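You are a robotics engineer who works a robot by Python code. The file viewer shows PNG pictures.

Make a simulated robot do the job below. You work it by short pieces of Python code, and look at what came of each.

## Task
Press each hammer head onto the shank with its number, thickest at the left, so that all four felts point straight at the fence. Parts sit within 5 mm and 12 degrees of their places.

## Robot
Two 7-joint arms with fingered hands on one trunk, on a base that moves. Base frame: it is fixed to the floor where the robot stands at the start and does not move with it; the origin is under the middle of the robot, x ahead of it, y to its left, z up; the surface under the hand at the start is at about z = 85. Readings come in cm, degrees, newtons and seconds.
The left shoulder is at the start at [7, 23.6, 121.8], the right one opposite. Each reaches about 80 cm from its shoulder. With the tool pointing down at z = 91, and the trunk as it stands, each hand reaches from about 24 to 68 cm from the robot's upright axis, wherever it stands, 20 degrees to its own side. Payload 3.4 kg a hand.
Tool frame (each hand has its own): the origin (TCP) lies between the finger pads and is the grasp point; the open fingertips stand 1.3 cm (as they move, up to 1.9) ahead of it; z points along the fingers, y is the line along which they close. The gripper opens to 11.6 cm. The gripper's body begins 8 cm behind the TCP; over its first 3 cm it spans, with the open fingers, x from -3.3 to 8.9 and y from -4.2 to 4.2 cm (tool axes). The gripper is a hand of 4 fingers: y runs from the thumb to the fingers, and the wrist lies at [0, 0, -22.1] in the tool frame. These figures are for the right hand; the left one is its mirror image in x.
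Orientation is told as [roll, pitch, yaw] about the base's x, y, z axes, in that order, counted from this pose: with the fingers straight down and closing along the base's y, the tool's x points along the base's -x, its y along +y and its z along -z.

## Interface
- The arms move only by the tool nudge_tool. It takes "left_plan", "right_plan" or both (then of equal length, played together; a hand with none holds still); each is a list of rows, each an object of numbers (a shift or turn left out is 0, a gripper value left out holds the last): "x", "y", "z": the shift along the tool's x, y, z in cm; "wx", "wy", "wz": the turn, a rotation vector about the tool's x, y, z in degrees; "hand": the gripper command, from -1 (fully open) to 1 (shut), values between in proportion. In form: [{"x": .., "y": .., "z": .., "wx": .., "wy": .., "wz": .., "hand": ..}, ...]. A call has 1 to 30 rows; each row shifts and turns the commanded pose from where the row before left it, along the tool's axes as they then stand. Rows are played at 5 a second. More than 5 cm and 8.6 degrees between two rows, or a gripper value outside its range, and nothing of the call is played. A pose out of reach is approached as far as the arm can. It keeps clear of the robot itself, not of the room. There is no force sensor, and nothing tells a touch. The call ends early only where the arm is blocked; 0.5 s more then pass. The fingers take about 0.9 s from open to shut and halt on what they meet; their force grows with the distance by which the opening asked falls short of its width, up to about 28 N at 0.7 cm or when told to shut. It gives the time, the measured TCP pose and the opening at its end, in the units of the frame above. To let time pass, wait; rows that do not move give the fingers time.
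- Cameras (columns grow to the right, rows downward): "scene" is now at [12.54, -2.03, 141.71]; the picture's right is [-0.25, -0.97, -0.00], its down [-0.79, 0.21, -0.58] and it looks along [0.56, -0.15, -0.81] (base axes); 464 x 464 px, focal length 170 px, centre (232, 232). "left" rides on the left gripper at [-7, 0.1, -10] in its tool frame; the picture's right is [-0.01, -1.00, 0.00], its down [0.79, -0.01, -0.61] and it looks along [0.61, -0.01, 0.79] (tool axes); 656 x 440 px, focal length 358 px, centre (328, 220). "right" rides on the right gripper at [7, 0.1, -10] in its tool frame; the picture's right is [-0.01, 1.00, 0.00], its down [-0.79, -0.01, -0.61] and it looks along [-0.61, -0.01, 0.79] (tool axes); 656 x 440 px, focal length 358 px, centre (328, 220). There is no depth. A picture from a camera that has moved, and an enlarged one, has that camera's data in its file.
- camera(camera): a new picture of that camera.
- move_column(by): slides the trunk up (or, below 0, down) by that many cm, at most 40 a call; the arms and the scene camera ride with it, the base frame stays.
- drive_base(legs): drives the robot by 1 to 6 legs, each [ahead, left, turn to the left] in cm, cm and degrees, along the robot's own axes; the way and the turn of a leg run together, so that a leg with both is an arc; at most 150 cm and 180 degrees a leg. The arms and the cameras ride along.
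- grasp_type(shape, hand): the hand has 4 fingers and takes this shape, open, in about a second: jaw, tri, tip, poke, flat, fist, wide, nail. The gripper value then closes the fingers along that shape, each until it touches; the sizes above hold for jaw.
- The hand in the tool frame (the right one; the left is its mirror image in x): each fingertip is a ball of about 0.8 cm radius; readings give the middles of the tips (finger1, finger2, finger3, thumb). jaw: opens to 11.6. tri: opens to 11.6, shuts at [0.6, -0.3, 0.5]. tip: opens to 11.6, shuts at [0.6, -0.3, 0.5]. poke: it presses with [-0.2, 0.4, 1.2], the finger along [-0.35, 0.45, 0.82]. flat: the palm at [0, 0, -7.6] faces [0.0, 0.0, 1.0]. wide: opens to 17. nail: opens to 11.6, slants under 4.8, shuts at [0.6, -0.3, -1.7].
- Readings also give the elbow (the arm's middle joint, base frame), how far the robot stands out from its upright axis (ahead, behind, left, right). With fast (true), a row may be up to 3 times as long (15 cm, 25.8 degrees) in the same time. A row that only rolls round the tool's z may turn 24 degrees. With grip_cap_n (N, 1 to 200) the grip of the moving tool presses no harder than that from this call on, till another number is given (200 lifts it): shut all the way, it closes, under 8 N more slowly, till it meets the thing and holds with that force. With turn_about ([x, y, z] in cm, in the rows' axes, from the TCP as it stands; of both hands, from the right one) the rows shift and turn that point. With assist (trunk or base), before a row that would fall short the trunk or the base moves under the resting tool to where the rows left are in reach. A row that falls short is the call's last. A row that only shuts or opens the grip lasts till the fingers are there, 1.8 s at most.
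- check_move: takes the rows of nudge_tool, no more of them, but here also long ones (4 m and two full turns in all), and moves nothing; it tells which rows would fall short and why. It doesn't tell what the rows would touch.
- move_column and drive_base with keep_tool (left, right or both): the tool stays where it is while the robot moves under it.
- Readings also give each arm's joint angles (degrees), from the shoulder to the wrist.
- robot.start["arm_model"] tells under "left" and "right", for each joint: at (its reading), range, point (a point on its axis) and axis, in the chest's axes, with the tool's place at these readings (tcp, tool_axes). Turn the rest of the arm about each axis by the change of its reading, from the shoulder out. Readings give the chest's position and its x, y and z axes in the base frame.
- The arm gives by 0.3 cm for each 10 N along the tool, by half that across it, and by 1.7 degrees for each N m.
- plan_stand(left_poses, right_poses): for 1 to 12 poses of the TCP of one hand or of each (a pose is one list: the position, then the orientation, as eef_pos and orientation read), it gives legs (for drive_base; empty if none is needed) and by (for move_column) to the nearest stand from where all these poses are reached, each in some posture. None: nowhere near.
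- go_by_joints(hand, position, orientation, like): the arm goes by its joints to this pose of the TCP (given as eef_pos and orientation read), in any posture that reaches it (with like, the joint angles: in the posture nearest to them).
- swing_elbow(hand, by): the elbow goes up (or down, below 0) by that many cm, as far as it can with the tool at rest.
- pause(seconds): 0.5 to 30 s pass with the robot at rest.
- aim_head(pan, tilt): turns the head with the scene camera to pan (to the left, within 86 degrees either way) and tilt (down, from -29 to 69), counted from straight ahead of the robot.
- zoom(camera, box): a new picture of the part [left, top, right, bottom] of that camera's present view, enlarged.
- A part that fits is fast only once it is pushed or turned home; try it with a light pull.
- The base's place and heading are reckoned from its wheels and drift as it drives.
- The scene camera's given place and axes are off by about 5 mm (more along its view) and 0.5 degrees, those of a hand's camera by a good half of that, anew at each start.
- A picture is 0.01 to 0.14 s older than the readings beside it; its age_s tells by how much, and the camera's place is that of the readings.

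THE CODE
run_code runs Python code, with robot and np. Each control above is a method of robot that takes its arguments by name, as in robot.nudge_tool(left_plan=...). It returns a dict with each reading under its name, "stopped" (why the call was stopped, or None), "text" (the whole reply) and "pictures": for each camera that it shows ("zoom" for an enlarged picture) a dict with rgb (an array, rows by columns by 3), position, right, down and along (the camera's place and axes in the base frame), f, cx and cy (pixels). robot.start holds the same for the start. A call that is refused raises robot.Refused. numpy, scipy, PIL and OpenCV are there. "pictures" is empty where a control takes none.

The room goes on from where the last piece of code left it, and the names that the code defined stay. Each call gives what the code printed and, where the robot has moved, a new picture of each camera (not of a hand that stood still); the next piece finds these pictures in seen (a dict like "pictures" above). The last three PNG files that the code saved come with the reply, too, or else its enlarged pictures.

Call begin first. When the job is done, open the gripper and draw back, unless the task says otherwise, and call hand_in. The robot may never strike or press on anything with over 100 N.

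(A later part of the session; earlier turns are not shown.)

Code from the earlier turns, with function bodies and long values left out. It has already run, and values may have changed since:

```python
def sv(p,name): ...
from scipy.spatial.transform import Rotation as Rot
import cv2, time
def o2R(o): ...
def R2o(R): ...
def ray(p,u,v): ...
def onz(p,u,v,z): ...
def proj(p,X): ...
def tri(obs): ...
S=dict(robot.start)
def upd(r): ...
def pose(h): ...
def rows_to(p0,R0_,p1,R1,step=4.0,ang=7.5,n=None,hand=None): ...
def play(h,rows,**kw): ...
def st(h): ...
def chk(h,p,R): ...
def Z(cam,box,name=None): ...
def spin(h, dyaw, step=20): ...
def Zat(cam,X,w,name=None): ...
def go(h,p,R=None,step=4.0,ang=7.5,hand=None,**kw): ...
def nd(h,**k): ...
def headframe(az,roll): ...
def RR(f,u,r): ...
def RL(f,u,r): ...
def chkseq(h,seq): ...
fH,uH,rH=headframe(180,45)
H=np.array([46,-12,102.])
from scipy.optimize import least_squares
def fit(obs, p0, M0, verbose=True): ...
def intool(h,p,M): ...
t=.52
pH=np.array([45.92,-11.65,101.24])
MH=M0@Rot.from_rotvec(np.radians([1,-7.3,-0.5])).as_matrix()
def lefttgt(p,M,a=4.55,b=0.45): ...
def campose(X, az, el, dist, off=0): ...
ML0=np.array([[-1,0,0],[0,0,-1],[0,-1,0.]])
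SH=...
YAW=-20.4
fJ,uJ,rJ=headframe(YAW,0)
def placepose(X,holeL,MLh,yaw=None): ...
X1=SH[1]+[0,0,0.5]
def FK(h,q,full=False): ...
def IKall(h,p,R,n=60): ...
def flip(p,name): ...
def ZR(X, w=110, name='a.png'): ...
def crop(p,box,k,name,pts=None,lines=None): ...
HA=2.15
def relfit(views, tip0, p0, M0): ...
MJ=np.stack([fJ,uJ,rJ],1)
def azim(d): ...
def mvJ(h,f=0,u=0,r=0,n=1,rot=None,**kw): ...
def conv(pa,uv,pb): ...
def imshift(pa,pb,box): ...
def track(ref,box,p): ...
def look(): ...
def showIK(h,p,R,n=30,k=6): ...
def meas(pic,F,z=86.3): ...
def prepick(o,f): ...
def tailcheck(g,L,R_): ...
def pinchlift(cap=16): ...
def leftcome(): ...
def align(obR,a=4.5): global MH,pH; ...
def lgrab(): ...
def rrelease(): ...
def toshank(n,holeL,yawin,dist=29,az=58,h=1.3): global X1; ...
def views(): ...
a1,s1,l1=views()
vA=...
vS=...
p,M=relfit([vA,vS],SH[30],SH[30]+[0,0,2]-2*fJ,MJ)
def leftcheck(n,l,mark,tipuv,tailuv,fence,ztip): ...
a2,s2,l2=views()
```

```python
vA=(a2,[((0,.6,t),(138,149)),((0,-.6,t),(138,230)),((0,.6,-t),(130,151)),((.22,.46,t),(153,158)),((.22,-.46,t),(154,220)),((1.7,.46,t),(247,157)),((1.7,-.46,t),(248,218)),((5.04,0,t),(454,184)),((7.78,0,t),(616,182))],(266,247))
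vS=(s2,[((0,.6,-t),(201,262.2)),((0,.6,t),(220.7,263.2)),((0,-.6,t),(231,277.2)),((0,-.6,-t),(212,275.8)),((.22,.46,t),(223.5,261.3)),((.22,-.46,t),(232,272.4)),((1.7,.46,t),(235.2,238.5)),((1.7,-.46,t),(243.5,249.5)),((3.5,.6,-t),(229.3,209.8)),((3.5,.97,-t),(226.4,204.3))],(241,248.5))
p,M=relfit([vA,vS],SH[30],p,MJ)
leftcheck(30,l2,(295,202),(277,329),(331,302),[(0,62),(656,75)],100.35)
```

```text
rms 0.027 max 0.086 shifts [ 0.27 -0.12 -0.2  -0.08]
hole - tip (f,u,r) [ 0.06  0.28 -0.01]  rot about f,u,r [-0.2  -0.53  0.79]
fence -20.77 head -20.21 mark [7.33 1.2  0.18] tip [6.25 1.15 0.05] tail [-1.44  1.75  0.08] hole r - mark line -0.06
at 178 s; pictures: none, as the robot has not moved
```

```python
def mklook(ref,hb,fb,sb,d0,scale):
    def lk():
        a=ZR(X1+1.3*fJ,140,'a.png'); h=track(ref,hb,a); f_=track(ref,fb,a); s_=track(ref,sb,a)
        print('   depth',round(d0+(h[0][1]-s_[0][1])/scale,2),'head',h,'felt',f_,'ref',s_); return a
    return lk
lk=mklook(a2,(150,155,250,222),(385,150,485,215),(85,228,180,292),-0.28,67)
mvJ('left',-0.04,-0.2,0.02); lk()
for i in range(5):
    mvJ('left',0,-0.3,0,n=3); lk()
```

```text
moved (f,u,r) [-0.01 -0.17  0.2 ] pos [56.66, 17.55, 100.32] [0.2, -0.3, -20.4] [[-1.79, 1.01, 0.38], [1.89, 0.98, 0.48], [1.9, -1.09, 0.44], [-1.74, -0.99, 0.43]]
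   depth -0.13 head (array([ 5, 10]), 0.98) felt (array([ 8, 10]), 0.97) ref (array([0, 0]), 0.9)
moved (f,u,r) [ 0.07 -0.24  0.01] pos [56.72, 17.52, 100.08] [0.2, -0.3, -20.4] [[-1.79, 1.01, 0.38], [1.89, 0.98, 0.48], [1.9, -1.09, 0.44], [-1.74, -0.99, 0.43]]
   depth -0.01 head (array([10, 18]), 0.97) felt (array([13, 20]), 0.97) ref (array([0, 0]), 0.82)
moved (f,u,r) [-0.02 -0.01 -0.05] pos [56.72, 17.57, 100.07] [0.3, -0.2, -20.4] [[-1.79, 1.01, 0.38], [1.89, 0.98, 0.48], [1.9, -1.09, 0.44], [-1.74, -0.99, 0.43]]
   depth -0.03 head (array([ 6, 17]), 0.95) felt (array([10, 24]), 0.98) ref (array([0, 0]), 0.76)
moved (f,u,r) [ 0.04 -0.1   0.04] pos [56.74, 17.52, 99.97] [0.3, 0.0, -20.2] [[-1.79, 1.01, 0.38], [1.94, 0.96, 0.39], [1.9, -1.09, 0.44], [-1.74, -0.99, 0.43]]
   depth -0.03 head (array([11, 11]), 0.89) felt (array([16, 26]), 0.93) ref (array([ 4, -6]), 0.84)
moved (f,u,r) [-0.   -0.04  0.02] pos [56.73, 17.5, 99.93] [0.3, 0.0, -20.2] [[-1.79, 1.01, 0.38], [1.94, 0.96, 0.39], [1.9, -1.09, 0.44], [-1.74, -0.99, 0.43]]
   depth -0.04 head (array([11, 10]), 0.87) felt (array([16, 27]), 0.91) ref (array([ 4, -6]), 0.84)
moved (f,u,r) [-0.08 -0.11 -0.01] pos [56.66, 17.54, 99.82] [0.4, 0.3, -20.4] [[-1.79, 1.01, 0.38], [1.94, 0.96, 0.39], [1.96, -1.03, 0.29], [-1.86, -1.03, 0.42]]
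   depth -0.09 head (array([12,  7]), 0.81) felt (array([17, 31]), 0.88) ref (array([ 3, -6]), 0.92)
at 184 s; pictures: scene, left, a.png
```

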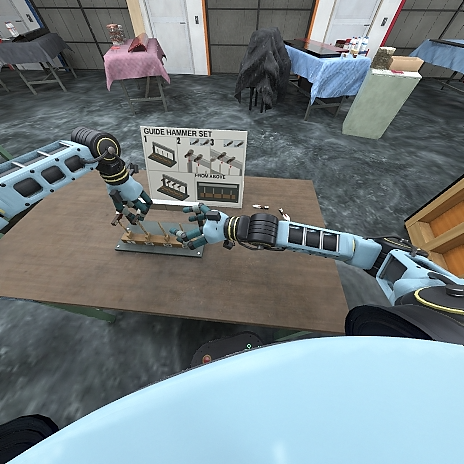

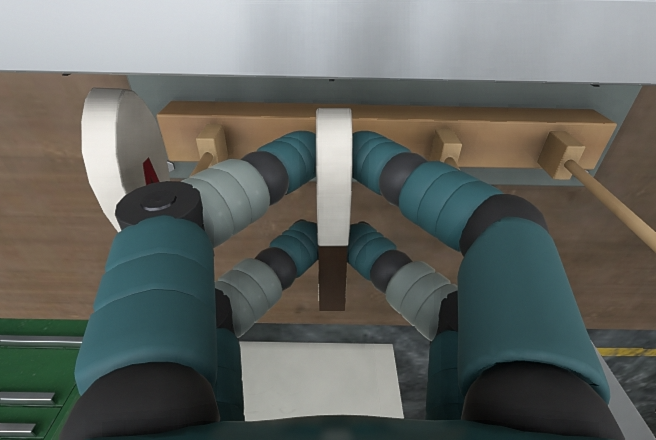

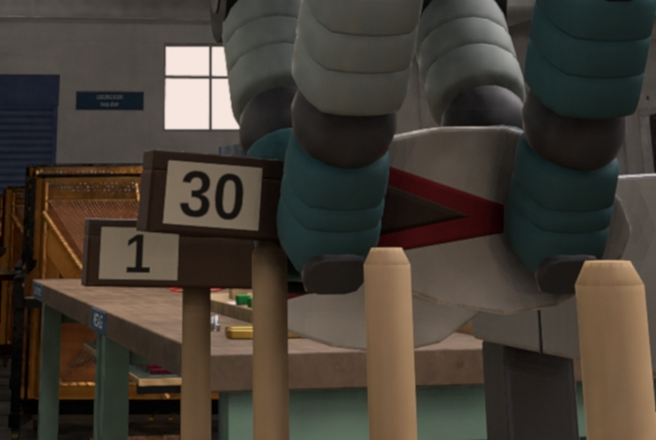

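```python
mvJ('left',0,1.8,0,n=5)
play('left',[{},{}])
a2,s2,l2=views()
```

```text
moved (f,u,r) [ 0.02  0.79 -0.04] pos [56.69, 17.57, 100.61] [0.1, -0.3, -20.3] [[-1.79, 1.01, 0.38], [1.92, 0.97, 0.5], [1.95, -0.98, 0.37], [-1.88, -0.9, 0.37]]
at 186 s; pictures: scene, left, a.png, b.png, c.png
```

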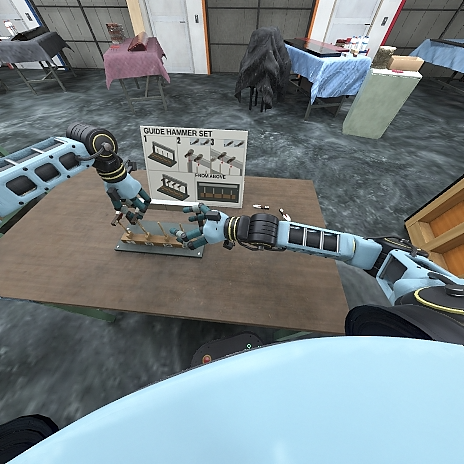

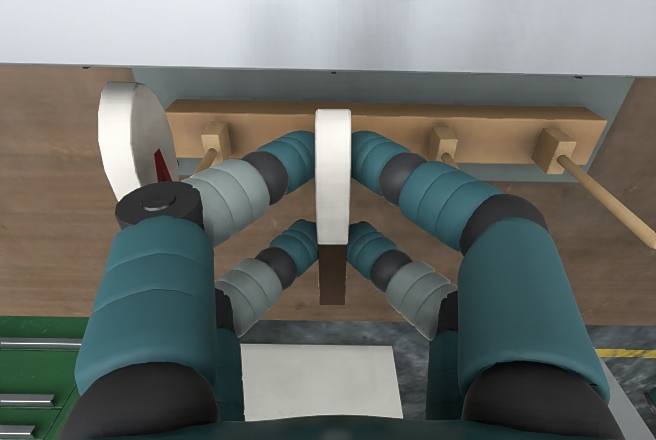

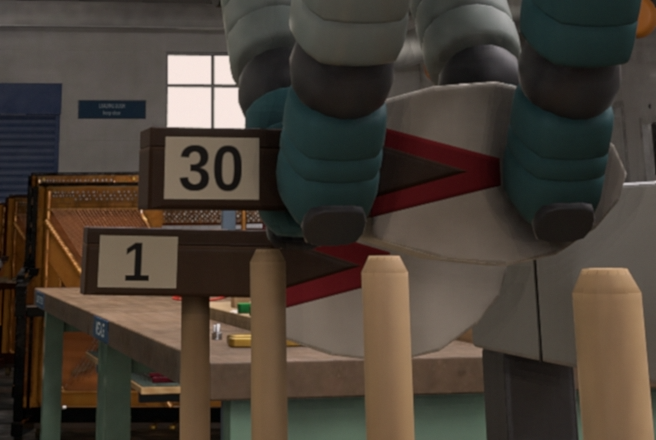

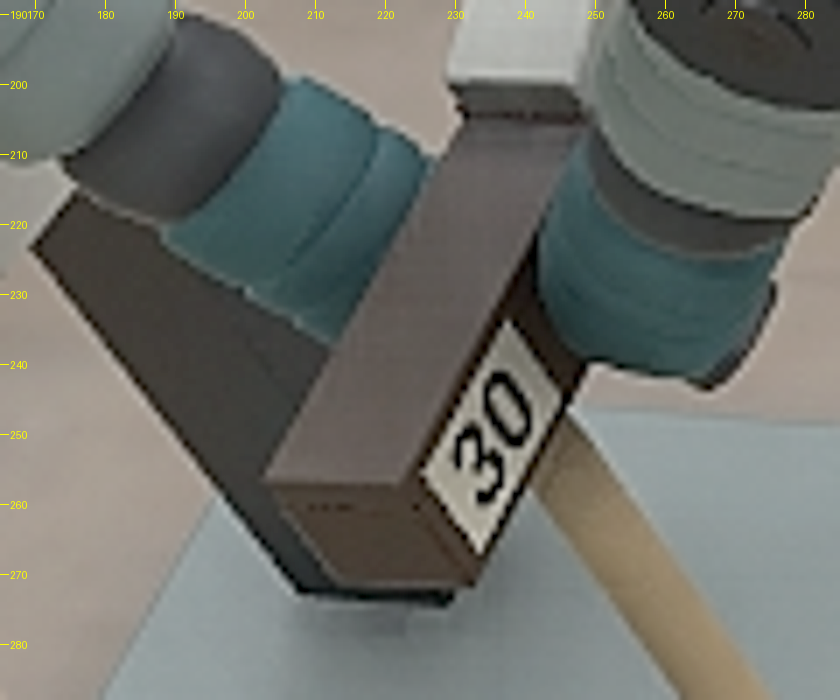

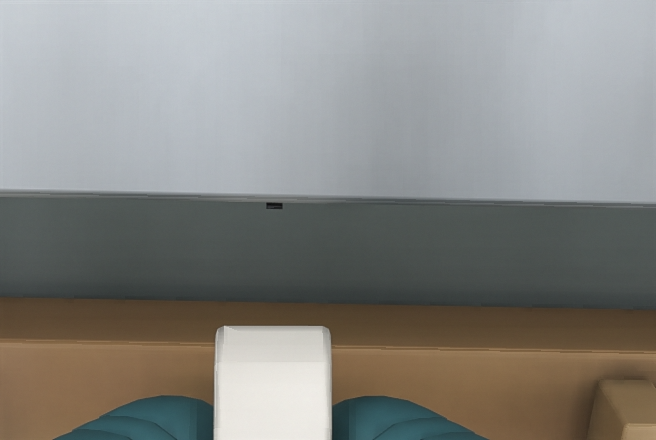

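```python
vA=(a2,[((0,.6,t),(149,127)),((0,-.6,t),(148,209)),((0,.6,-t),(140,129)),((.22,.46,t),(165,137)),((.22,-.46,t),(163,199)),((1.7,.46,t),(259,138)),((1.7,-.46,t),(259,200)),((5.04,0,t),(465,172)),((7.78,0,t),(627,173))],(268,249))
vS=(s2,[((0,.6,-t),(202.7,256.6)),((0,.6,t),(222.3,257.4)),((0,-.6,t),(232.8,272)),((0,-.6,-t),(213.3,271)),((.22,.46,t),(225,255.6)),((.22,-.46,t),(233.6,267.3)),((1.7,.46,t),(237.2,233.3)),((1.7,-.46,t),(245.4,244.5)),((3.5,.6,-t),(231.2,205.2)),((3.5,.97,-t),(228.6,199.3))],(241,248.5))
p,M=relfit([vA,vS],SH[30],p,MJ)
def sub(ref,box,p_,rad=90):
    g=lambda q:cv2.cvtColor(q['rgb'].astype(np.uint8),cv2.COLOR_RGB2GRAY)
    T_=g(ref)[box[1]:box[3],box[0]:box[2]];G=g(p_)
    x0,y0=max(0,box[0]-rad),max(0,box[1]-rad)
    m=cv2.matchTemplate(G[y0:box[3]+rad,x0:box[2]+rad],T_,cv2.TM_CCOEFF_NORMED); _,sc,_,(x,y)=cv2.minMaxLoc(m)
    def pk(a,b,c): 
        d=a-2*b+c; return 0 if d==0 else 0.5*(a-c)/d
    dx=pk(*m[y,x-1:x+2]) if 0<x<m.shape[1]-1 else 0; dy=pk(*m[y-1:y+2,x]) if 0<y<m.shape[0]-1 else 0
    return np.array([x+dx+x0-box[0],y+dy+y0-box[1]]),sc
class Trk:
    def __init__(s,n,a,sc,p,M,hbA,stA,hbS,stS):
        s.__dict__.update(locals()); s.off0=MJ.T@(p+M@np.array([HA,-.6,0])-SH[n]); s.L=p+M@np.array([1,0,t])
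    def __call__(s):
        a=ZR(X1+1.3*fJ,140,'a.png'); sc=Zat('scene',X1+[0,0,1],78)
        c=proj(sc,X1); crop(sc,(int(c[0])-75,int(c[1])-55,int(c[0])+45,int(c[1])+45),5,'b.png')
        hA,q1=sub(s.a,s.hbA,a); bA=[sub(s.a,b,a,20) for b in s.stA]; hS,q3=sub(s.sc,s.hbS,sc,40); bS,q4=sub(s.sc,s.stS,sc,15)
        dA=hA-np.mean([b[0] for b in bA],0); dS=hS-bS
        f_=lambda d:np.r_[(proj(s.a,s.L+MJ@d)-proj(s.a,s.L)-dA)/2,proj(s.sc,s.L+MJ@d)-proj(s.sc,s.L)-dS]
        r_=least_squares(f_,np.zeros(3)); s.off=s.off0+r_.x
        print('   off(f,u,r)',s.off,'res',r_.fun,'q',np.round([q1,min(b[1] for b in bA),q3,q4],2)); return s.off
tk=Trk(30,a2,s2,p,M,(160,133,262,204),[(30,290,120,350),(560,280,650,400)],(214,236,242,268),(255,280,340,380))
tk()
leftcheck(30,l2,(274,206),(273,326),(332,305),[(0,63),(656,76)],100.4)
```

```text
rms 0.029 max 0.082 shifts [ 0.3  -0.09 -0.2  -0.07]
hole - tip (f,u,r) [0.15 0.57 0.19]  rot about f,u,r [-0.13 -0.21 -0.49]
   off(f,u,r) [0.15 0.57 0.19] res [-0.02  0.01  0.01 -0.05] q [1. 1. 1. 1.]
fence -20.77 head -19.65 mark [7.13 1.2  0.21] tip [6.1  1.2  0.23] tail [-2.    1.8   0.33] hole r - mark line 0.13
at 186 s; pictures: a.png, b.png
```

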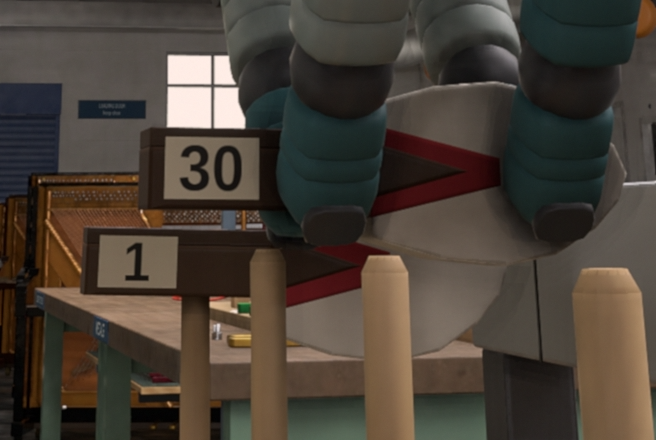

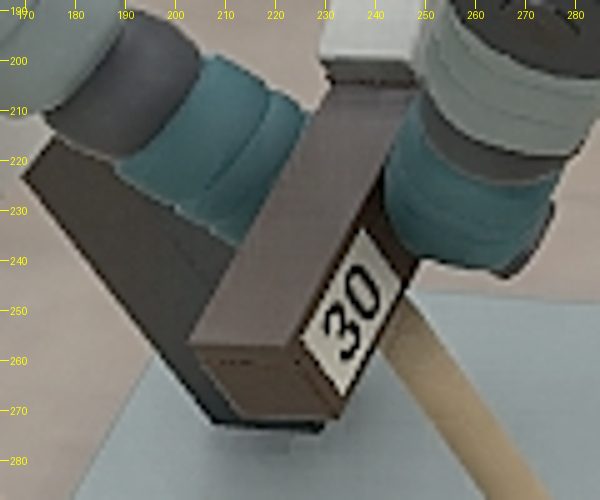

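```python
def mq(f=0,u=0,r=0,n=1):
    p0,Rc=pose('left'); d=Rc.T@(MJ@np.array([f,u,r]))/n
    play('left',[dict(x=float(d[0]),y=float(d[1]),z=float(d[2]))]*n+[{},{}]); print('cmd',np.round([f,u,r],2),'tcp',S['left_eef_pos'])
def servo(tk,rb=0.02):
    off=tk.off
    for i in range(12):
        e=np.array([off[0],off[2]-rb])
        good=np.abs(e).max()<0.05
        if off[1]<0.2 and good: break
        du=-min(0.2,max(0,off[1]-0.14))
        mq(-0.7*e[0],du,-0.7*e[1]); off=tk()
    if not good: print('not aligned'); return
    for i in range(3):
        last=off[1]; mq(-0.5*off[0],-0.13,-0.5*(off[2]-rb)); off=tk()
        if off[1]<-0.12: break
servo(tk)
```

```text
cmd [-0.11 -0.2  -0.12] tcp [56.74, 17.65, 100.43]
   off(f,u,r) [-0.04  0.39  0.05] res [ 0.06 -0.03 -0.03  0.12] q [0.99 0.95 0.8  0.99]
cmd [ 0.03 -0.2  -0.02] tcp [56.68, 17.78, 100.13]
   off(f,u,r) [0.04 0.2  0.01] res [-0.12  0.06  0.05 -0.23] q [0.98 0.95 0.97 0.99]
cmd [-0.02 -0.13  0.  ] tcp [56.77, 17.68, 100.03]
   off(f,u,r) [0.09 0.01 0.06] res [-0.06  0.03  0.03 -0.12] q [0.98 0.95 0.91 0.99]
cmd [-0.05 -0.13 -0.02] tcp [56.68, 17.65, 100.03]
   off(f,u,r) [ 0.   -0.03  0.04] res [-0.18  0.1   0.08 -0.35] q [0.98 0.95 0.91 0.99]
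cmd [-0.   -0.13 -0.01] tcp [56.71, 17.77, 99.89]
   off(f,u,r) [-0.   -0.14  0.06] res [-0.19  0.1   0.08 -0.36] q [0.98 0.94 0.91 0.96]
at 189 s; pictures: scene, left, a.png, b.png
```

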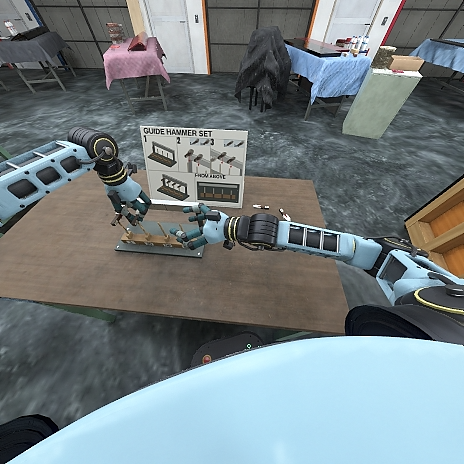

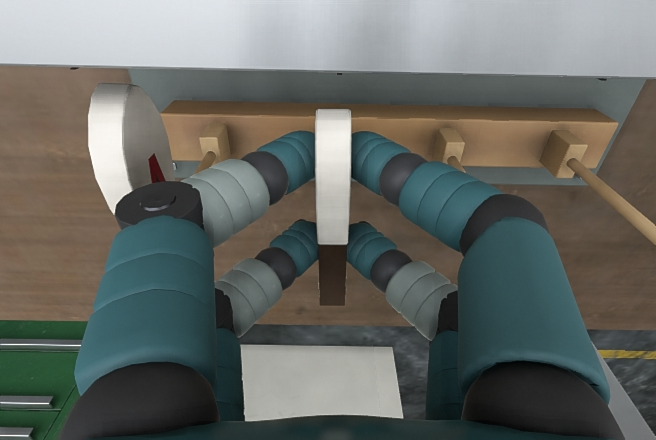

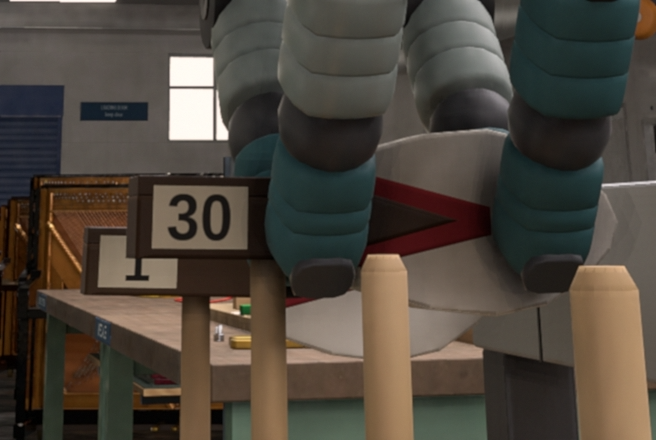

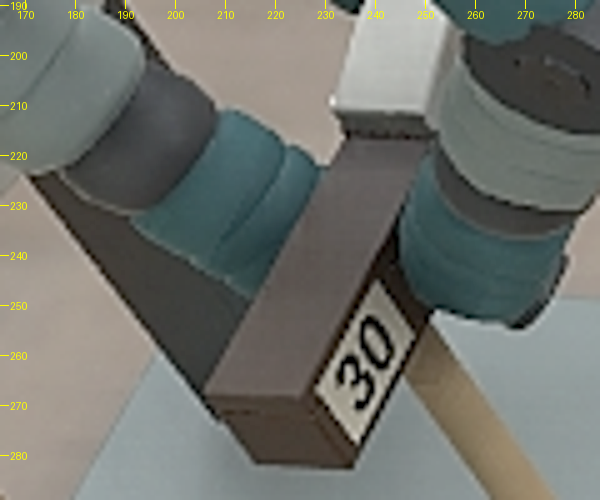

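```python
def press(tk,lag0=0.08,maxlag=1.0):
    d0=-tk.off[1]; cmd=lag0; d=d0
    for i in range(14):
        mq(0,-0.18,0,n=2); cmd+=0.18; last=d; d=-tk()[1]; lag=cmd-(d-d0); print('      depth',round(d,2),'lag',round(lag,2))
        if d>0.82 and d-last<0.04 and lag>0.8: break
        if lag>maxlag or (d<0.2 and lag>0.55): print('lag limit'); break
    return lag
lag=press(tk)
```

```text
cmd [ 0.   -0.18  0.  ] tcp [56.73, 17.72, 99.78]
   off(f,u,r) [ 0.01 -0.23  0.04] res [-0.13  0.07  0.06 -0.26] q [0.96 0.91 0.91 0.99]
      depth 0.23 lag 0.18
cmd [ 0.   -0.18  0.  ] tcp [56.55, 17.69, 99.63]
   off(f,u,r) [ 0.01 -0.27  0.04] res [-0.28  0.15  0.13 -0.55] q [0.97 0.93 0.83 0.98]
      depth 0.27 lag 0.32
cmd [ 0.   -0.18  0.  ] tcp [56.67, 17.78, 99.51]
   off(f,u,r) [ 0.02 -0.33  0.05] res [-0.2   0.1   0.09 -0.38] q [0.96 0.95 0.95 0.97]
      depth 0.33 lag 0.44
cmd [ 0.   -0.18  0.  ] tcp [56.73, 17.75, 99.49]
   off(f,u,r) [ 0.03 -0.4   0.04] res [-0.14  0.07  0.06 -0.27] q [0.95 0.92 0.79 0.99]
      depth 0.4 lag 0.54
cmd [ 0.   -0.18  0.  ] tcp [56.58, 17.7, 99.51]
   off(f,u,r) [ 0.03 -0.45  0.03] res [-0.27  0.14  0.12 -0.52] q [0.93 0.92 0.94 0.99]
      depth 0.45 lag 0.68
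cmd [ 0.   -0.18  0.  ] tcp [56.59, 17.67, 99.11]
   off(f,u,r) [ 0.01 -0.73  0.06] res [-0.21  0.11  0.09 -0.41] q [0.84 0.9  0.77 0.97]
      depth 0.73 lag 0.58
cmd [ 0.   -0.18  0.  ] tcp [56.67, 17.64, 99.05]
   off(f,u,r) [-0.05 -0.57  0.23] res [-1.29  0.68  0.57 -2.56] q [0.3  0.91 0.84 0.99]
      depth 0.57 lag 0.91
cmd [ 0.   -0.18  0.  ] tcp [56.67, 17.65, 99.01]
   off(f,u,r) [-0.04 -0.59  0.21] res [-1.41  0.75  0.62 -2.79] q [0.32 0.92 0.77 0.98]
      depth 0.59 lag 1.08
lag limit
at 197 s; pictures: scene, left, a.png, b.png
```

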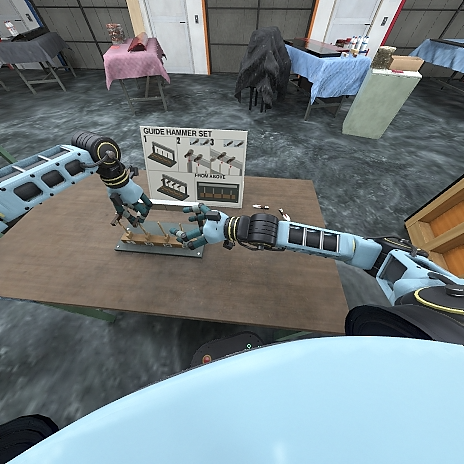

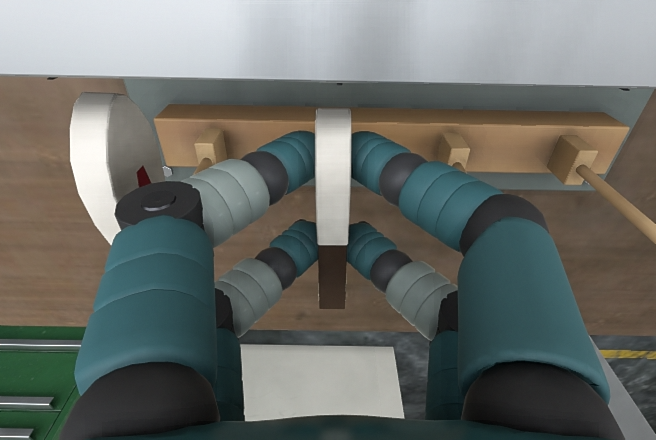

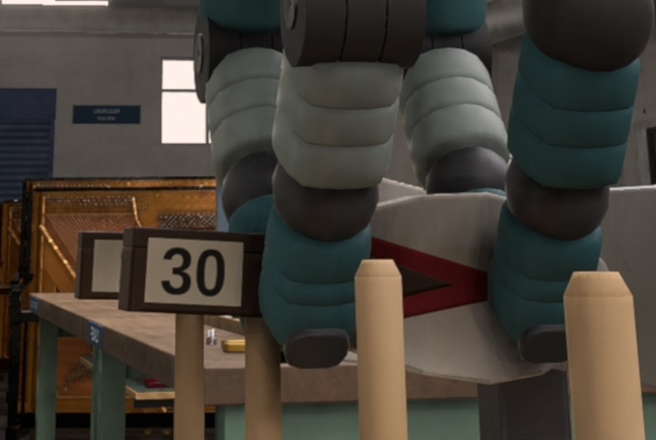

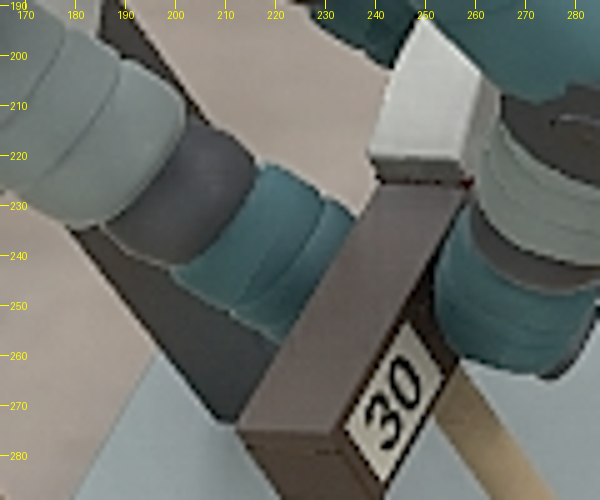

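```python
_sub=sub
def sub(ref,box,p_,rad=160): return _sub(ref,box,p_,rad)
tk()
mq(0,-0.12,0); tk()
mq(0,0.85,0,n=4); tk()
mq(0,0.25,0,n=2); tk()
mq(0,-0.25,0,n=2); tk()
```

```text
off(f,u,r) [ 0.02 -0.86  0.04] res [-0.38  0.2   0.16 -0.75] q [0.91 0.92 0.77 0.98]
cmd [ 0.   -0.12  0.  ] tcp [56.56, 17.65, 98.92]
   off(f,u,r) [ 0.02 -0.85  0.04] res [-0.26  0.14  0.11 -0.52] q [0.88 0.9  0.85 0.99]
cmd [0.   0.85 0.  ] tcp [56.6, 17.78, 99.14]
   off(f,u,r) [-0.   -0.9   0.04] res [-0.18  0.1   0.08 -0.36] q [0.93 0.94 0.85 0.97]
cmd [0.   0.25 0.  ] tcp [56.72, 17.7, 99.16]
   off(f,u,r) [-0.01 -0.93  0.05] res [-0.24  0.13  0.1  -0.47] q [0.92 0.93 0.92 0.97]
cmd [ 0.   -0.25  0.  ] tcp [56.73, 17.7, 99.11]
   off(f,u,r) [-0.   -0.9   0.06] res [-0.17  0.09  0.07 -0.33] q [0.94 0.93 0.82 0.99]
at 200 s; pictures: scene, a.png, b.png
```

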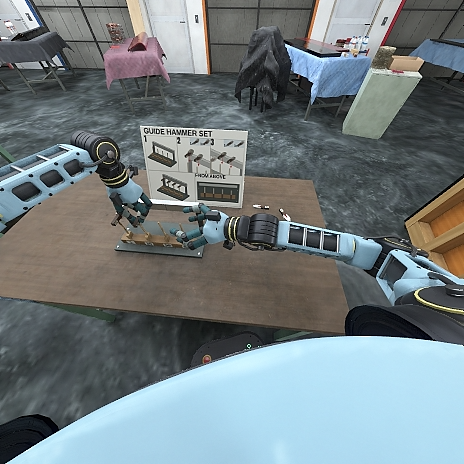

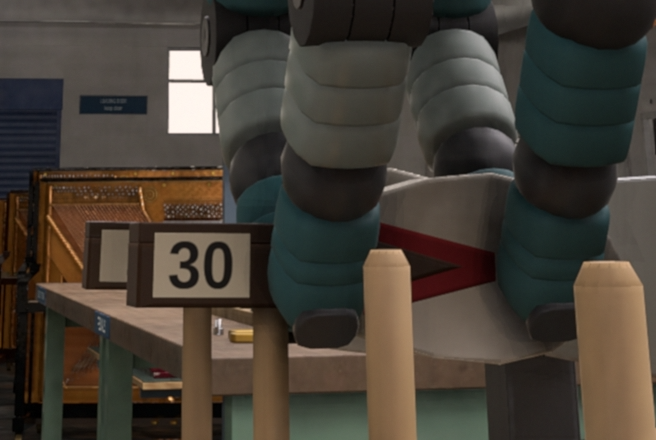

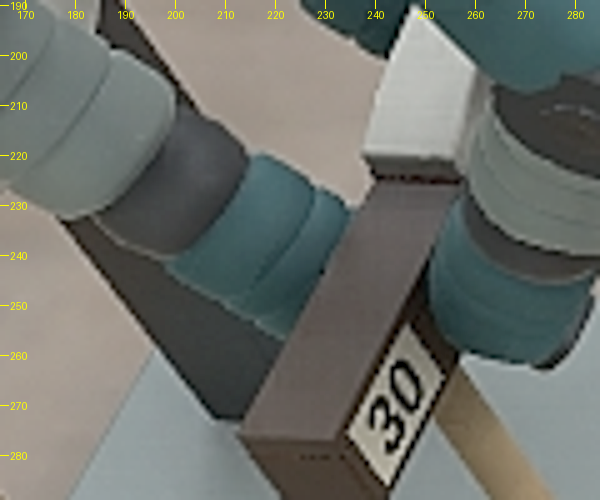

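```python
def lrelease():
    nd('left',hand=0.48)
    play('left',[{}])
    mvJ('left',0,7,0,n=5)
    ZR(X1+1.3*fJ,140,'a.png'); Zat('scene',X1,78,'b.png')
lrelease()
```

```text
[56.69, 17.74, 99.13] [0.2, -0.3, -20.2] 3.16 [[-1.98, 2.31, 0.38], [1.83, 2.2, 0.39], [1.84, -2.34, 0.4], [-1.96, -2.25, 0.39]]
moved (f,u,r) [-0.05  7.12 -0.05] pos [56.67, 17.8, 106.24] [0.2, -0.3, -20.2] [[-1.98, 2.31, 0.38], [1.83, 2.2, 0.39], [1.84, -2.34, 0.4], [-1.96, -2.25, 0.39]]
at 203 s; pictures: scene, left, a.png, b.png
```

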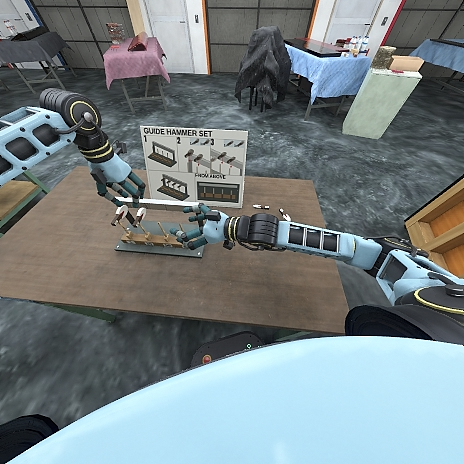

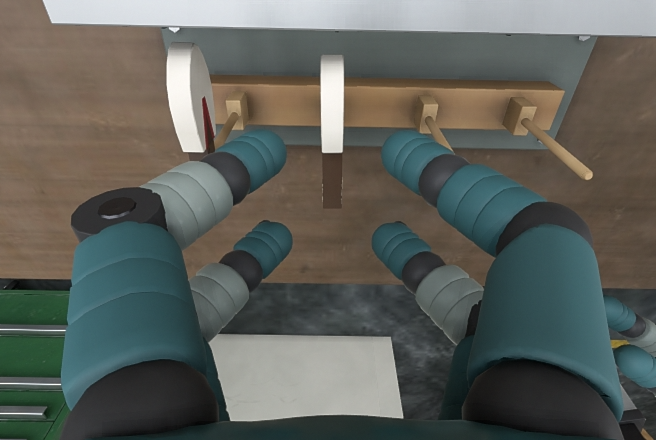

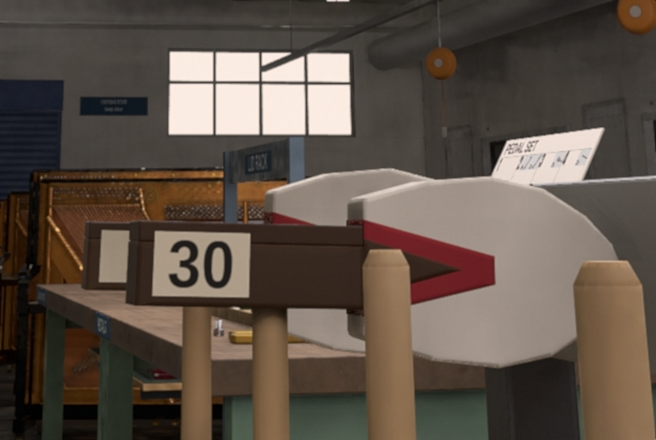

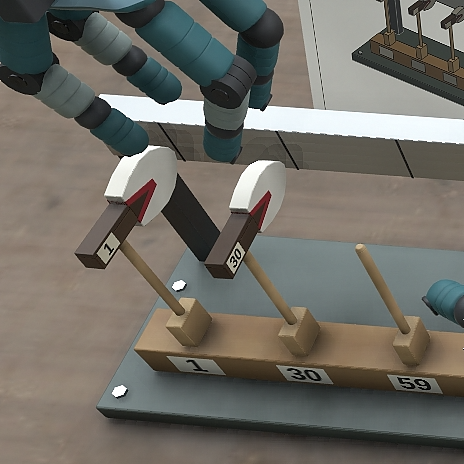

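```python
def withdraw():
    go('right',pose('right')[0]+[0,-3,6])
    go('right',[44,-16,112],campose(X1,70,1,30,off=22)[1])
    go('left',[50,16,116],[0,0,-20])
    go('right',[45,-24,104],[0,0,100])
withdraw()
go('right',[50,-33,101],[0,0,188])
go('right',[59.1,-35.7,94],[0,0,188],hand=0,step=3)
play('right',[{},{}])
g1=Zat('right',[54,-36.4,86.2],200,'a.png')
```

```text
right [44.68, 0.62, 109.83] [-0.5, -75.3, 58.6] w 5.78 j [43.2, 55.0, -56.1, 135.1, -136.5, 29.4, 113.8] t 204.4
right [43.99, -16.13, 112.17] [0.1, -75.2, 69.5] w 5.78 j [36.9, 89.9, -44.5, 124.3, -21.0, 35.4, 9.9] t 205.9
left [49.95, 15.75, 115.91] [0.0, 0.2, -19.8] w 3.16 j [108.5, 35.5, -86.5, 85.2, -75.7, 105.2, -57.7] t 207.1
right [45.14, -23.81, 104.1] [-0.4, 0.1, 100.2] w 5.78 j [71.6, 55.3, -60.1, 110.0, -95.5, 106.9, 40.9] t 209.9
right [49.79, -33.13, 100.82] [-0.4, -0.4, -171.9] w 5.78 j [72.9, 60.2, -65.8, 93.5, -97.5, 99.8, -67.2] t 212.8
right [59.04, -35.66, 94.01] [0.1, 0.0, -171.9] w 5.78 j [73.6, 41.9, -69.8, 57.6, -105.3, 90.8, -84.6] t 214.2
at 215 s; pictures: scene, right, left, a.png
```

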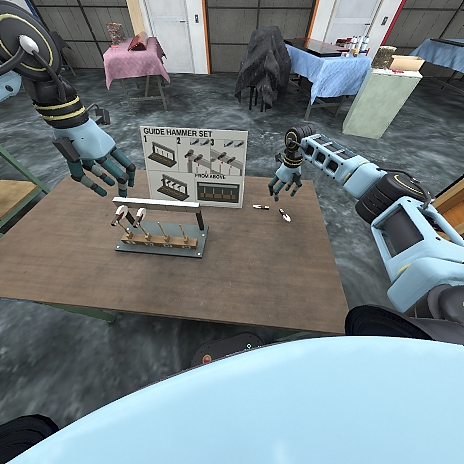

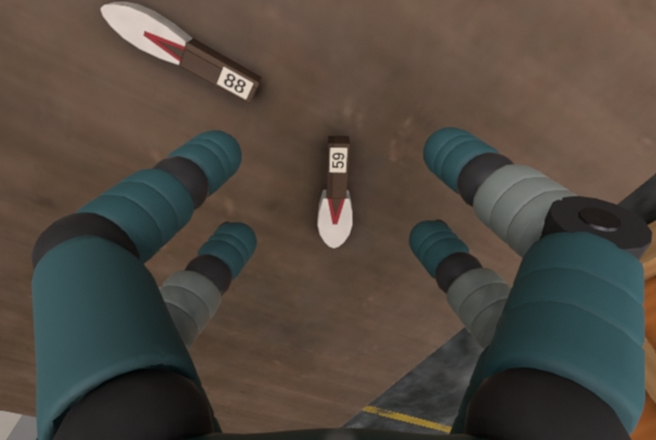

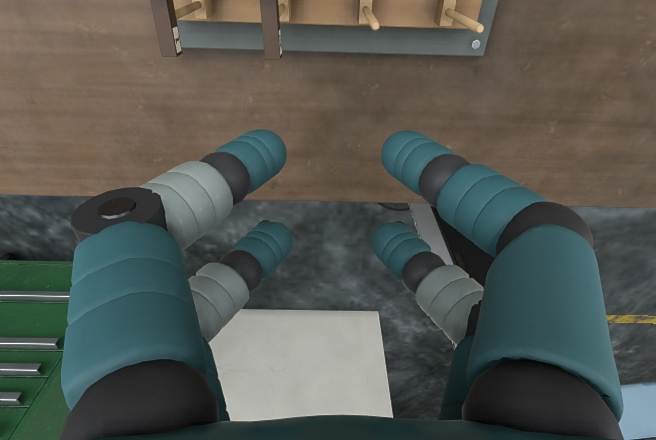

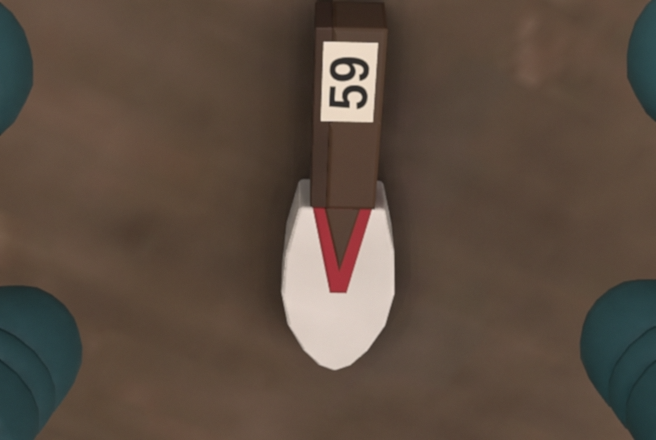

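```python
o59,f59,D59=meas(g1,dict(tailL=(315,27),tailR=(387,28),tip=(335,370),redL=(313,207),redR=(371,209),feltL=(299,207),feltR=(385,209),vtip=(339,269),vL=(330,292),lab=(320,121),wL=(281,290),wR=(395,291)))
X=onz(seen['right'],247,101,86.3); print('88 corner',(X-o59)@f59,(X-o59)@np.cross(f59,[0,0,1]))
g2=prepick(o59,f59)
```

```text
[ 57.88 -36.24  86.3 ] -173.9793688545012 {'tailL': array([0.  , 0.59]), 'tailR': array([-0.  , -0.59]), 'tip': array([7.45, 0.  ]), 'redL': array([3.52, 0.54]), 'redR': array([ 3.54, -0.52]), 'feltL': array([3.53, 0.79]), 'feltR': array([ 3.54, -0.77]), 'vtip': array([4.91, 0.01]), 'vL': array([5.47, 0.17]), 'lab': array([1.75, 0.46]), 'wL': array([5.44, 1.1 ]), 'wR': array([ 5.41, -1.07])}
88 corner -2.173236786208944 4.651084624611363
right [59.46, -35.9, 89.93] [0.0, -0.2, -173.9] w 2.52 j [70.5, 39.3, -70.7, 52.0, -106.0, 85.9, -85.2] t 215.7
right [59.0, -36.06, 87.28] [0.0, -0.2, -173.9] w 2.89 j [68.0, 38.8, -71.2, 51.0, -106.2, 82.8, -85.5] t 217.2
at 217 s; pictures: scene, right, a.png
```

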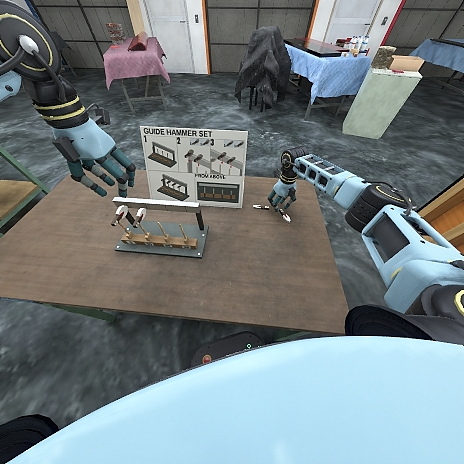

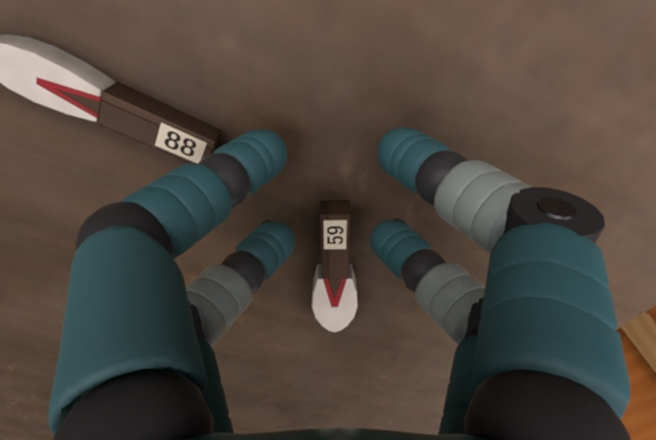

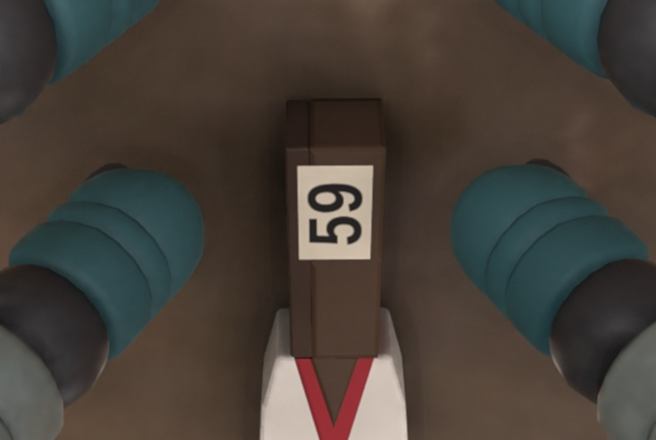

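```python
nd('right',x=0.22,y=0.09,z=0.45)
nd('right',z=0.25)
nd('right',z=0.12)
play('right',[{},{}]); st('right')
g3=Z('right',[233,170,433,304],'a.png')
```

```text
[59.36, -36.09, 86.87] [-0.1, -0.2, -174.0] 2.89 [[1.93, 2.18, 0.49], [-1.89, 2.23, 0.49], [-1.89, -2.23, 0.45], [1.89, -2.32, 0.52]]
[59.28, -36.13, 86.62] [0.0, -0.2, -173.9] 2.89 [[1.93, 2.18, 0.49], [-1.89, 2.23, 0.49], [-1.89, -2.23, 0.45], [1.89, -2.32, 0.52]]
[59.27, -36.11, 86.55] [0.0, -0.1, -173.9] 2.89 [[1.93, 2.18, 0.49], [-1.89, 2.23, 0.49], [-1.89, -2.23, 0.45], [1.89, -2.32, 0.52]]
right [59.27, -36.11, 86.54] [0.0, -0.1, -173.9] w 2.89 j [67.7, 37.5, -71.4, 48.4, -106.3, 81.8, -86.8] t 219.5
at 220 s; pictures: scene, right, a.png
```

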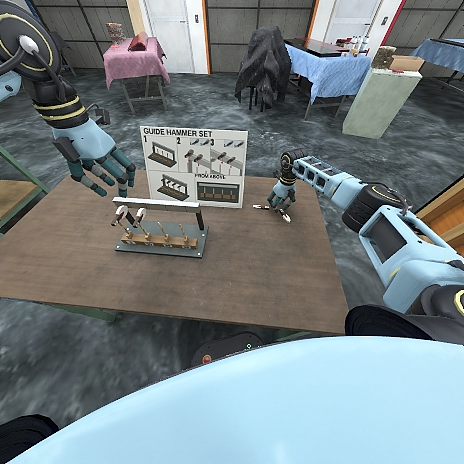

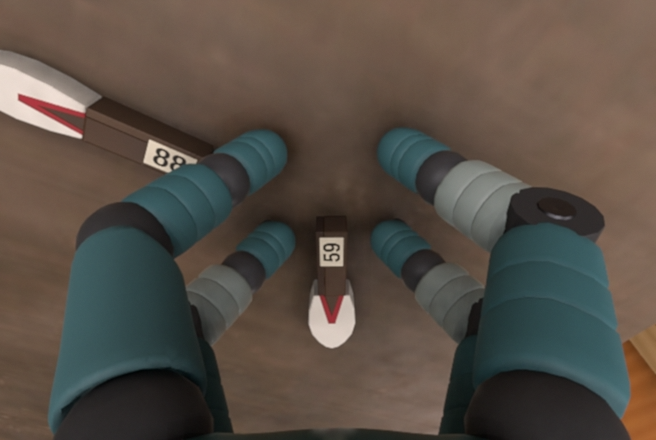

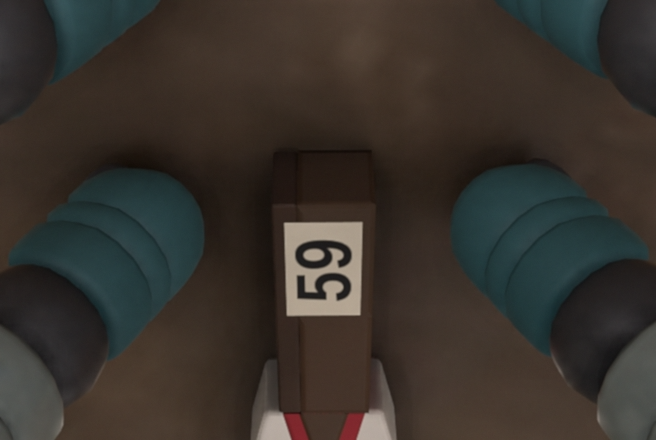

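```python
nd('right',y=-0.03,z=0.12)
g4=pinchlift()
```

```text
[59.23, -36.06, 86.44] [0.0, -0.1, -173.9] 2.89 [[1.93, 2.18, 0.49], [-1.89, 2.23, 0.49], [-1.89, -2.23, 0.45], [1.89, -2.32, 0.52]]
[59.15, -36.09, 86.49] [0.0, -0.1, -173.9] 0.28 [[1.91, 0.91, 0.46], [-1.87, 1.31, 0.51], [-1.92, -1.3, 0.46], [1.82, -0.82, 0.49]]
[59.23, -36.04, 86.3] [0.0, -0.1, -173.9] 0.24 [[1.91, 0.63, 0.38], [-1.87, 1.0, 0.44], [-1.86, -1.08, 0.34], [1.83, -0.54, 0.26]]
[59.34, -36.07, 89.68] 0.24 [[1.91, 0.63, 0.38], [-1.87, 1.0, 0.44], [-1.86, -1.08, 0.34], [1.83, -0.54, 0.26]]
at 224 s; pictures: scene, right, a.png
```

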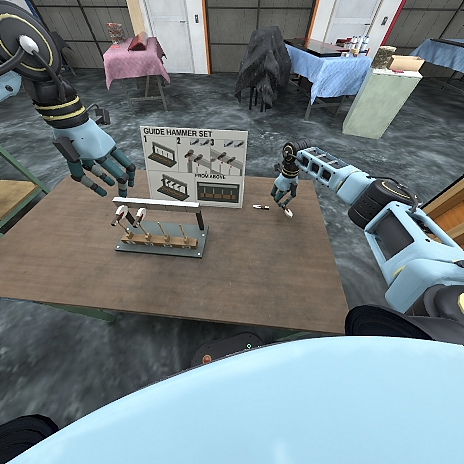

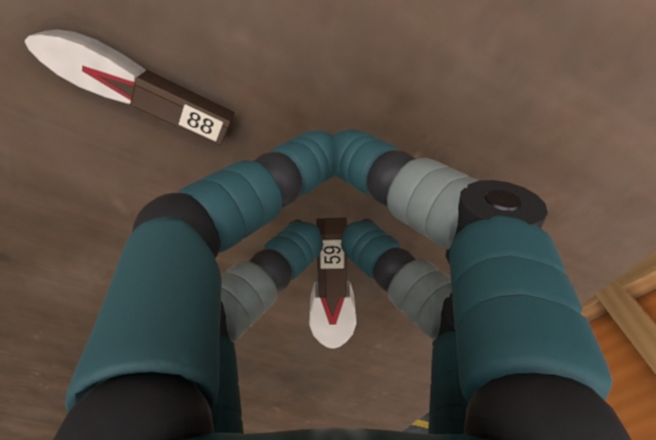

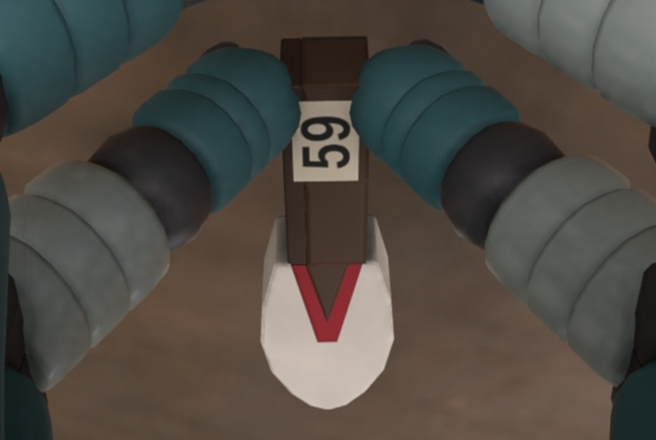

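```python
go('right',[48,-27,97],[0,0,180],step=2)
go('right',H-1.3*fH,RR(fH,uH,rH),step=2,ang=5)
leftcome()
zb=Z('right',[225,205,445,353],'b.png')
```

```text
right [47.86, -26.97, 96.91] [0.3, 0.0, -179.9] w 0.24 j [67.9, 57.0, -67.4, 102.3, -101.2, 96.1, -47.7] t 226.7
right [47.46, -12.04, 101.99] [-45.0, 0.1, 179.8] w 0.24 j [56.5, 56.1, -55.6, 103.1, -71.5, 70.0, -53.3] t 229.3
left [47.96, 10.12, 118.11] [-0.1, -0.1, 79.8] w 3.95 j [116.3, 28.1, -92.3, 84.7, -67.8, 101.9, 48.4] t 232.7
left [44.09, 1.97, 115.95] [0.6, 0.3, -179.7] w 3.95 j [124.5, 17.8, -102.6, 88.5, -57.6, 89.5, 157.2] t 236.5
left [41.04, -6.38, 106.37] [44.7, -0.2, 180.0] w 3.94 j [101.3, 36.4, -101.1, 112.9, -66.8, 40.1, 156.6] t 238.1
at 238 s; pictures: scene, right, left, b.png
```

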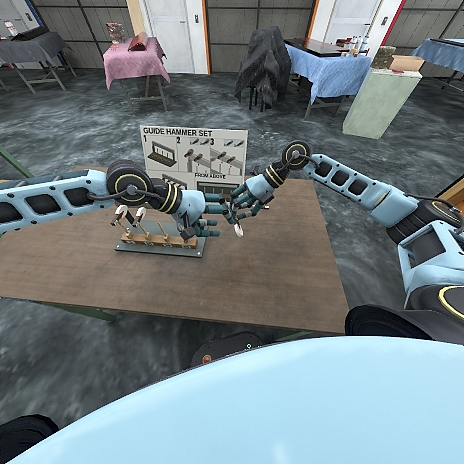

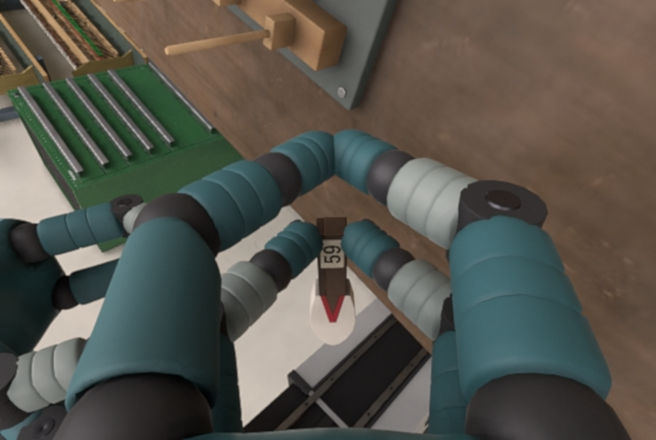

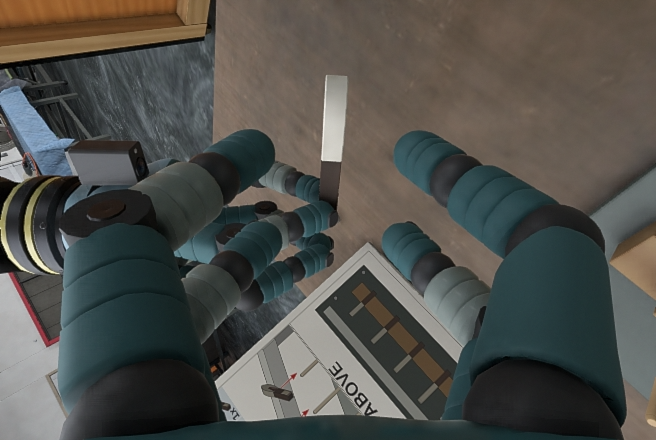

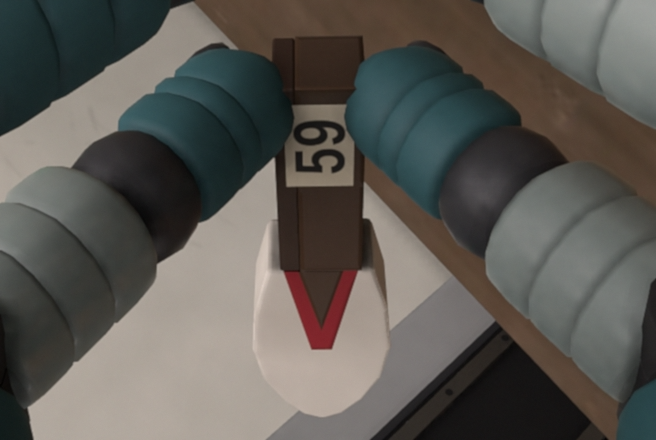

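```python
obR=[(zb,(0,.6,t),(274,38)),(zb,(0,-.6,t),(362,36)),(zb,(1.7,.46,-t),(286,187)),(zb,(1.7,-.46,-t),(354,186)),(zb,(3.5,.53,-t),(283,270)),(zb,(3.5,-.53,-t),(358,270)),(zb,(4.88,0,-t),(321,327)),(zb,(5.44,.17,-t),(311,349)),(zb,(7.42,0,-t),(322,417))]
za=align(obR,a=4.45)
```

```text
res [[-0.03, 0.0], [0.03, 0.01], [-0.01, -0.01], [0.0, -0.01], [0.01, 0.01], [-0.01, -0.0], [0.0, 0.0], [-0.01, -0.01], [0.0, 0.0]]
[ 46.08 -11.69 101.52] [-0.26 -3.07 -0.36] [-1.37  0.14  0.69]
left [41.91, -9.36, 103.32] [44.4, 2.4, 177.5] w 3.94 j [98.4, 29.6, -103.2, 108.0, -71.0, 36.3, 155.2] t 239.5
[4.19 0.18 2.96] [[-1.93, 2.76, 0.44], [1.88, 2.68, 0.4], [1.94, -2.75, 0.37], [-1.91, -2.67, 0.52]]
at 240 s; pictures: scene, left, a.png
```

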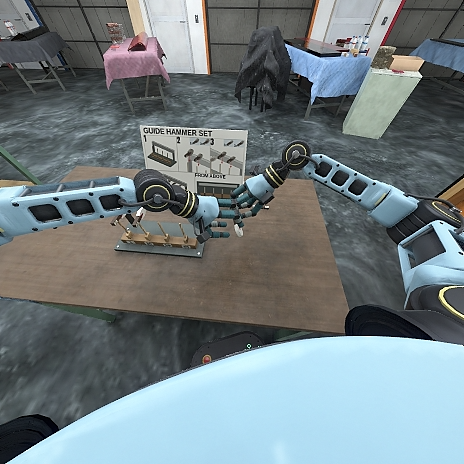

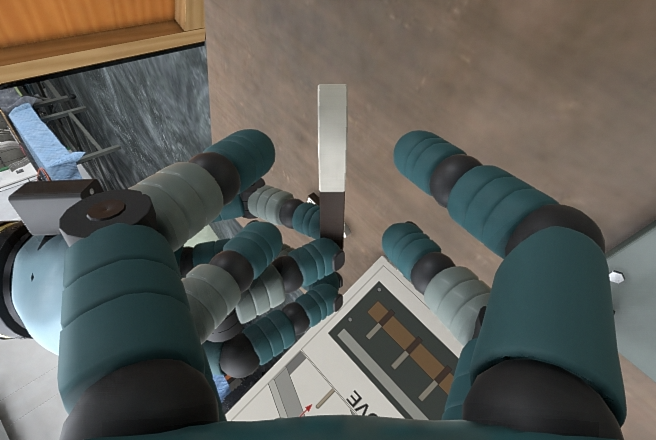

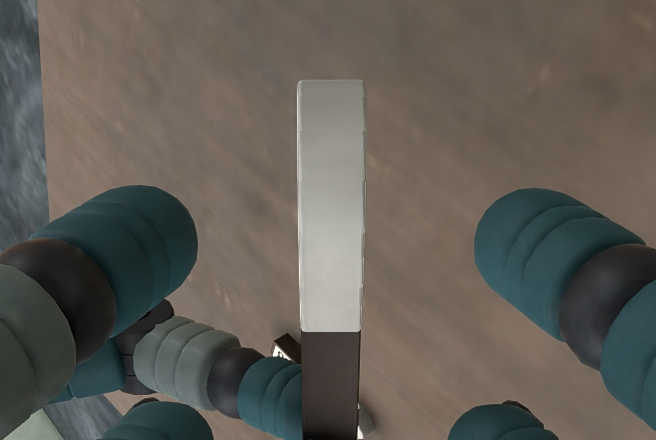

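```python
play('left',[dict(x=-0.15,z=0.84),dict(z=0.84),dict(z=0.84),{},{}]); st('left'); print(intool('left',pH,MH)[0]); print(S['left_fingertips'],S['right_fingertips'])
zb=Z('right',[205,205,465,380],'b.png')
```

```text
left [41.74, -11.18, 101.55] [44.5, 2.5, 177.7] w 3.94 j [97.1, 25.5, -104.8, 105.6, -73.4, 33.7, 157.2] t 240.8
[4.35 0.09 0.39]
[[-1.93, 2.76, 0.44], [1.88, 2.68, 0.4], [1.94, -2.75, 0.37], [-1.91, -2.67, 0.52]] [[1.91, 0.63, 0.38], [-1.87, 1.0, 0.44], [-1.86, -1.08, 0.34], [1.83, -0.54, 0.26]]
at 241 s; pictures: scene, left, b.png
```

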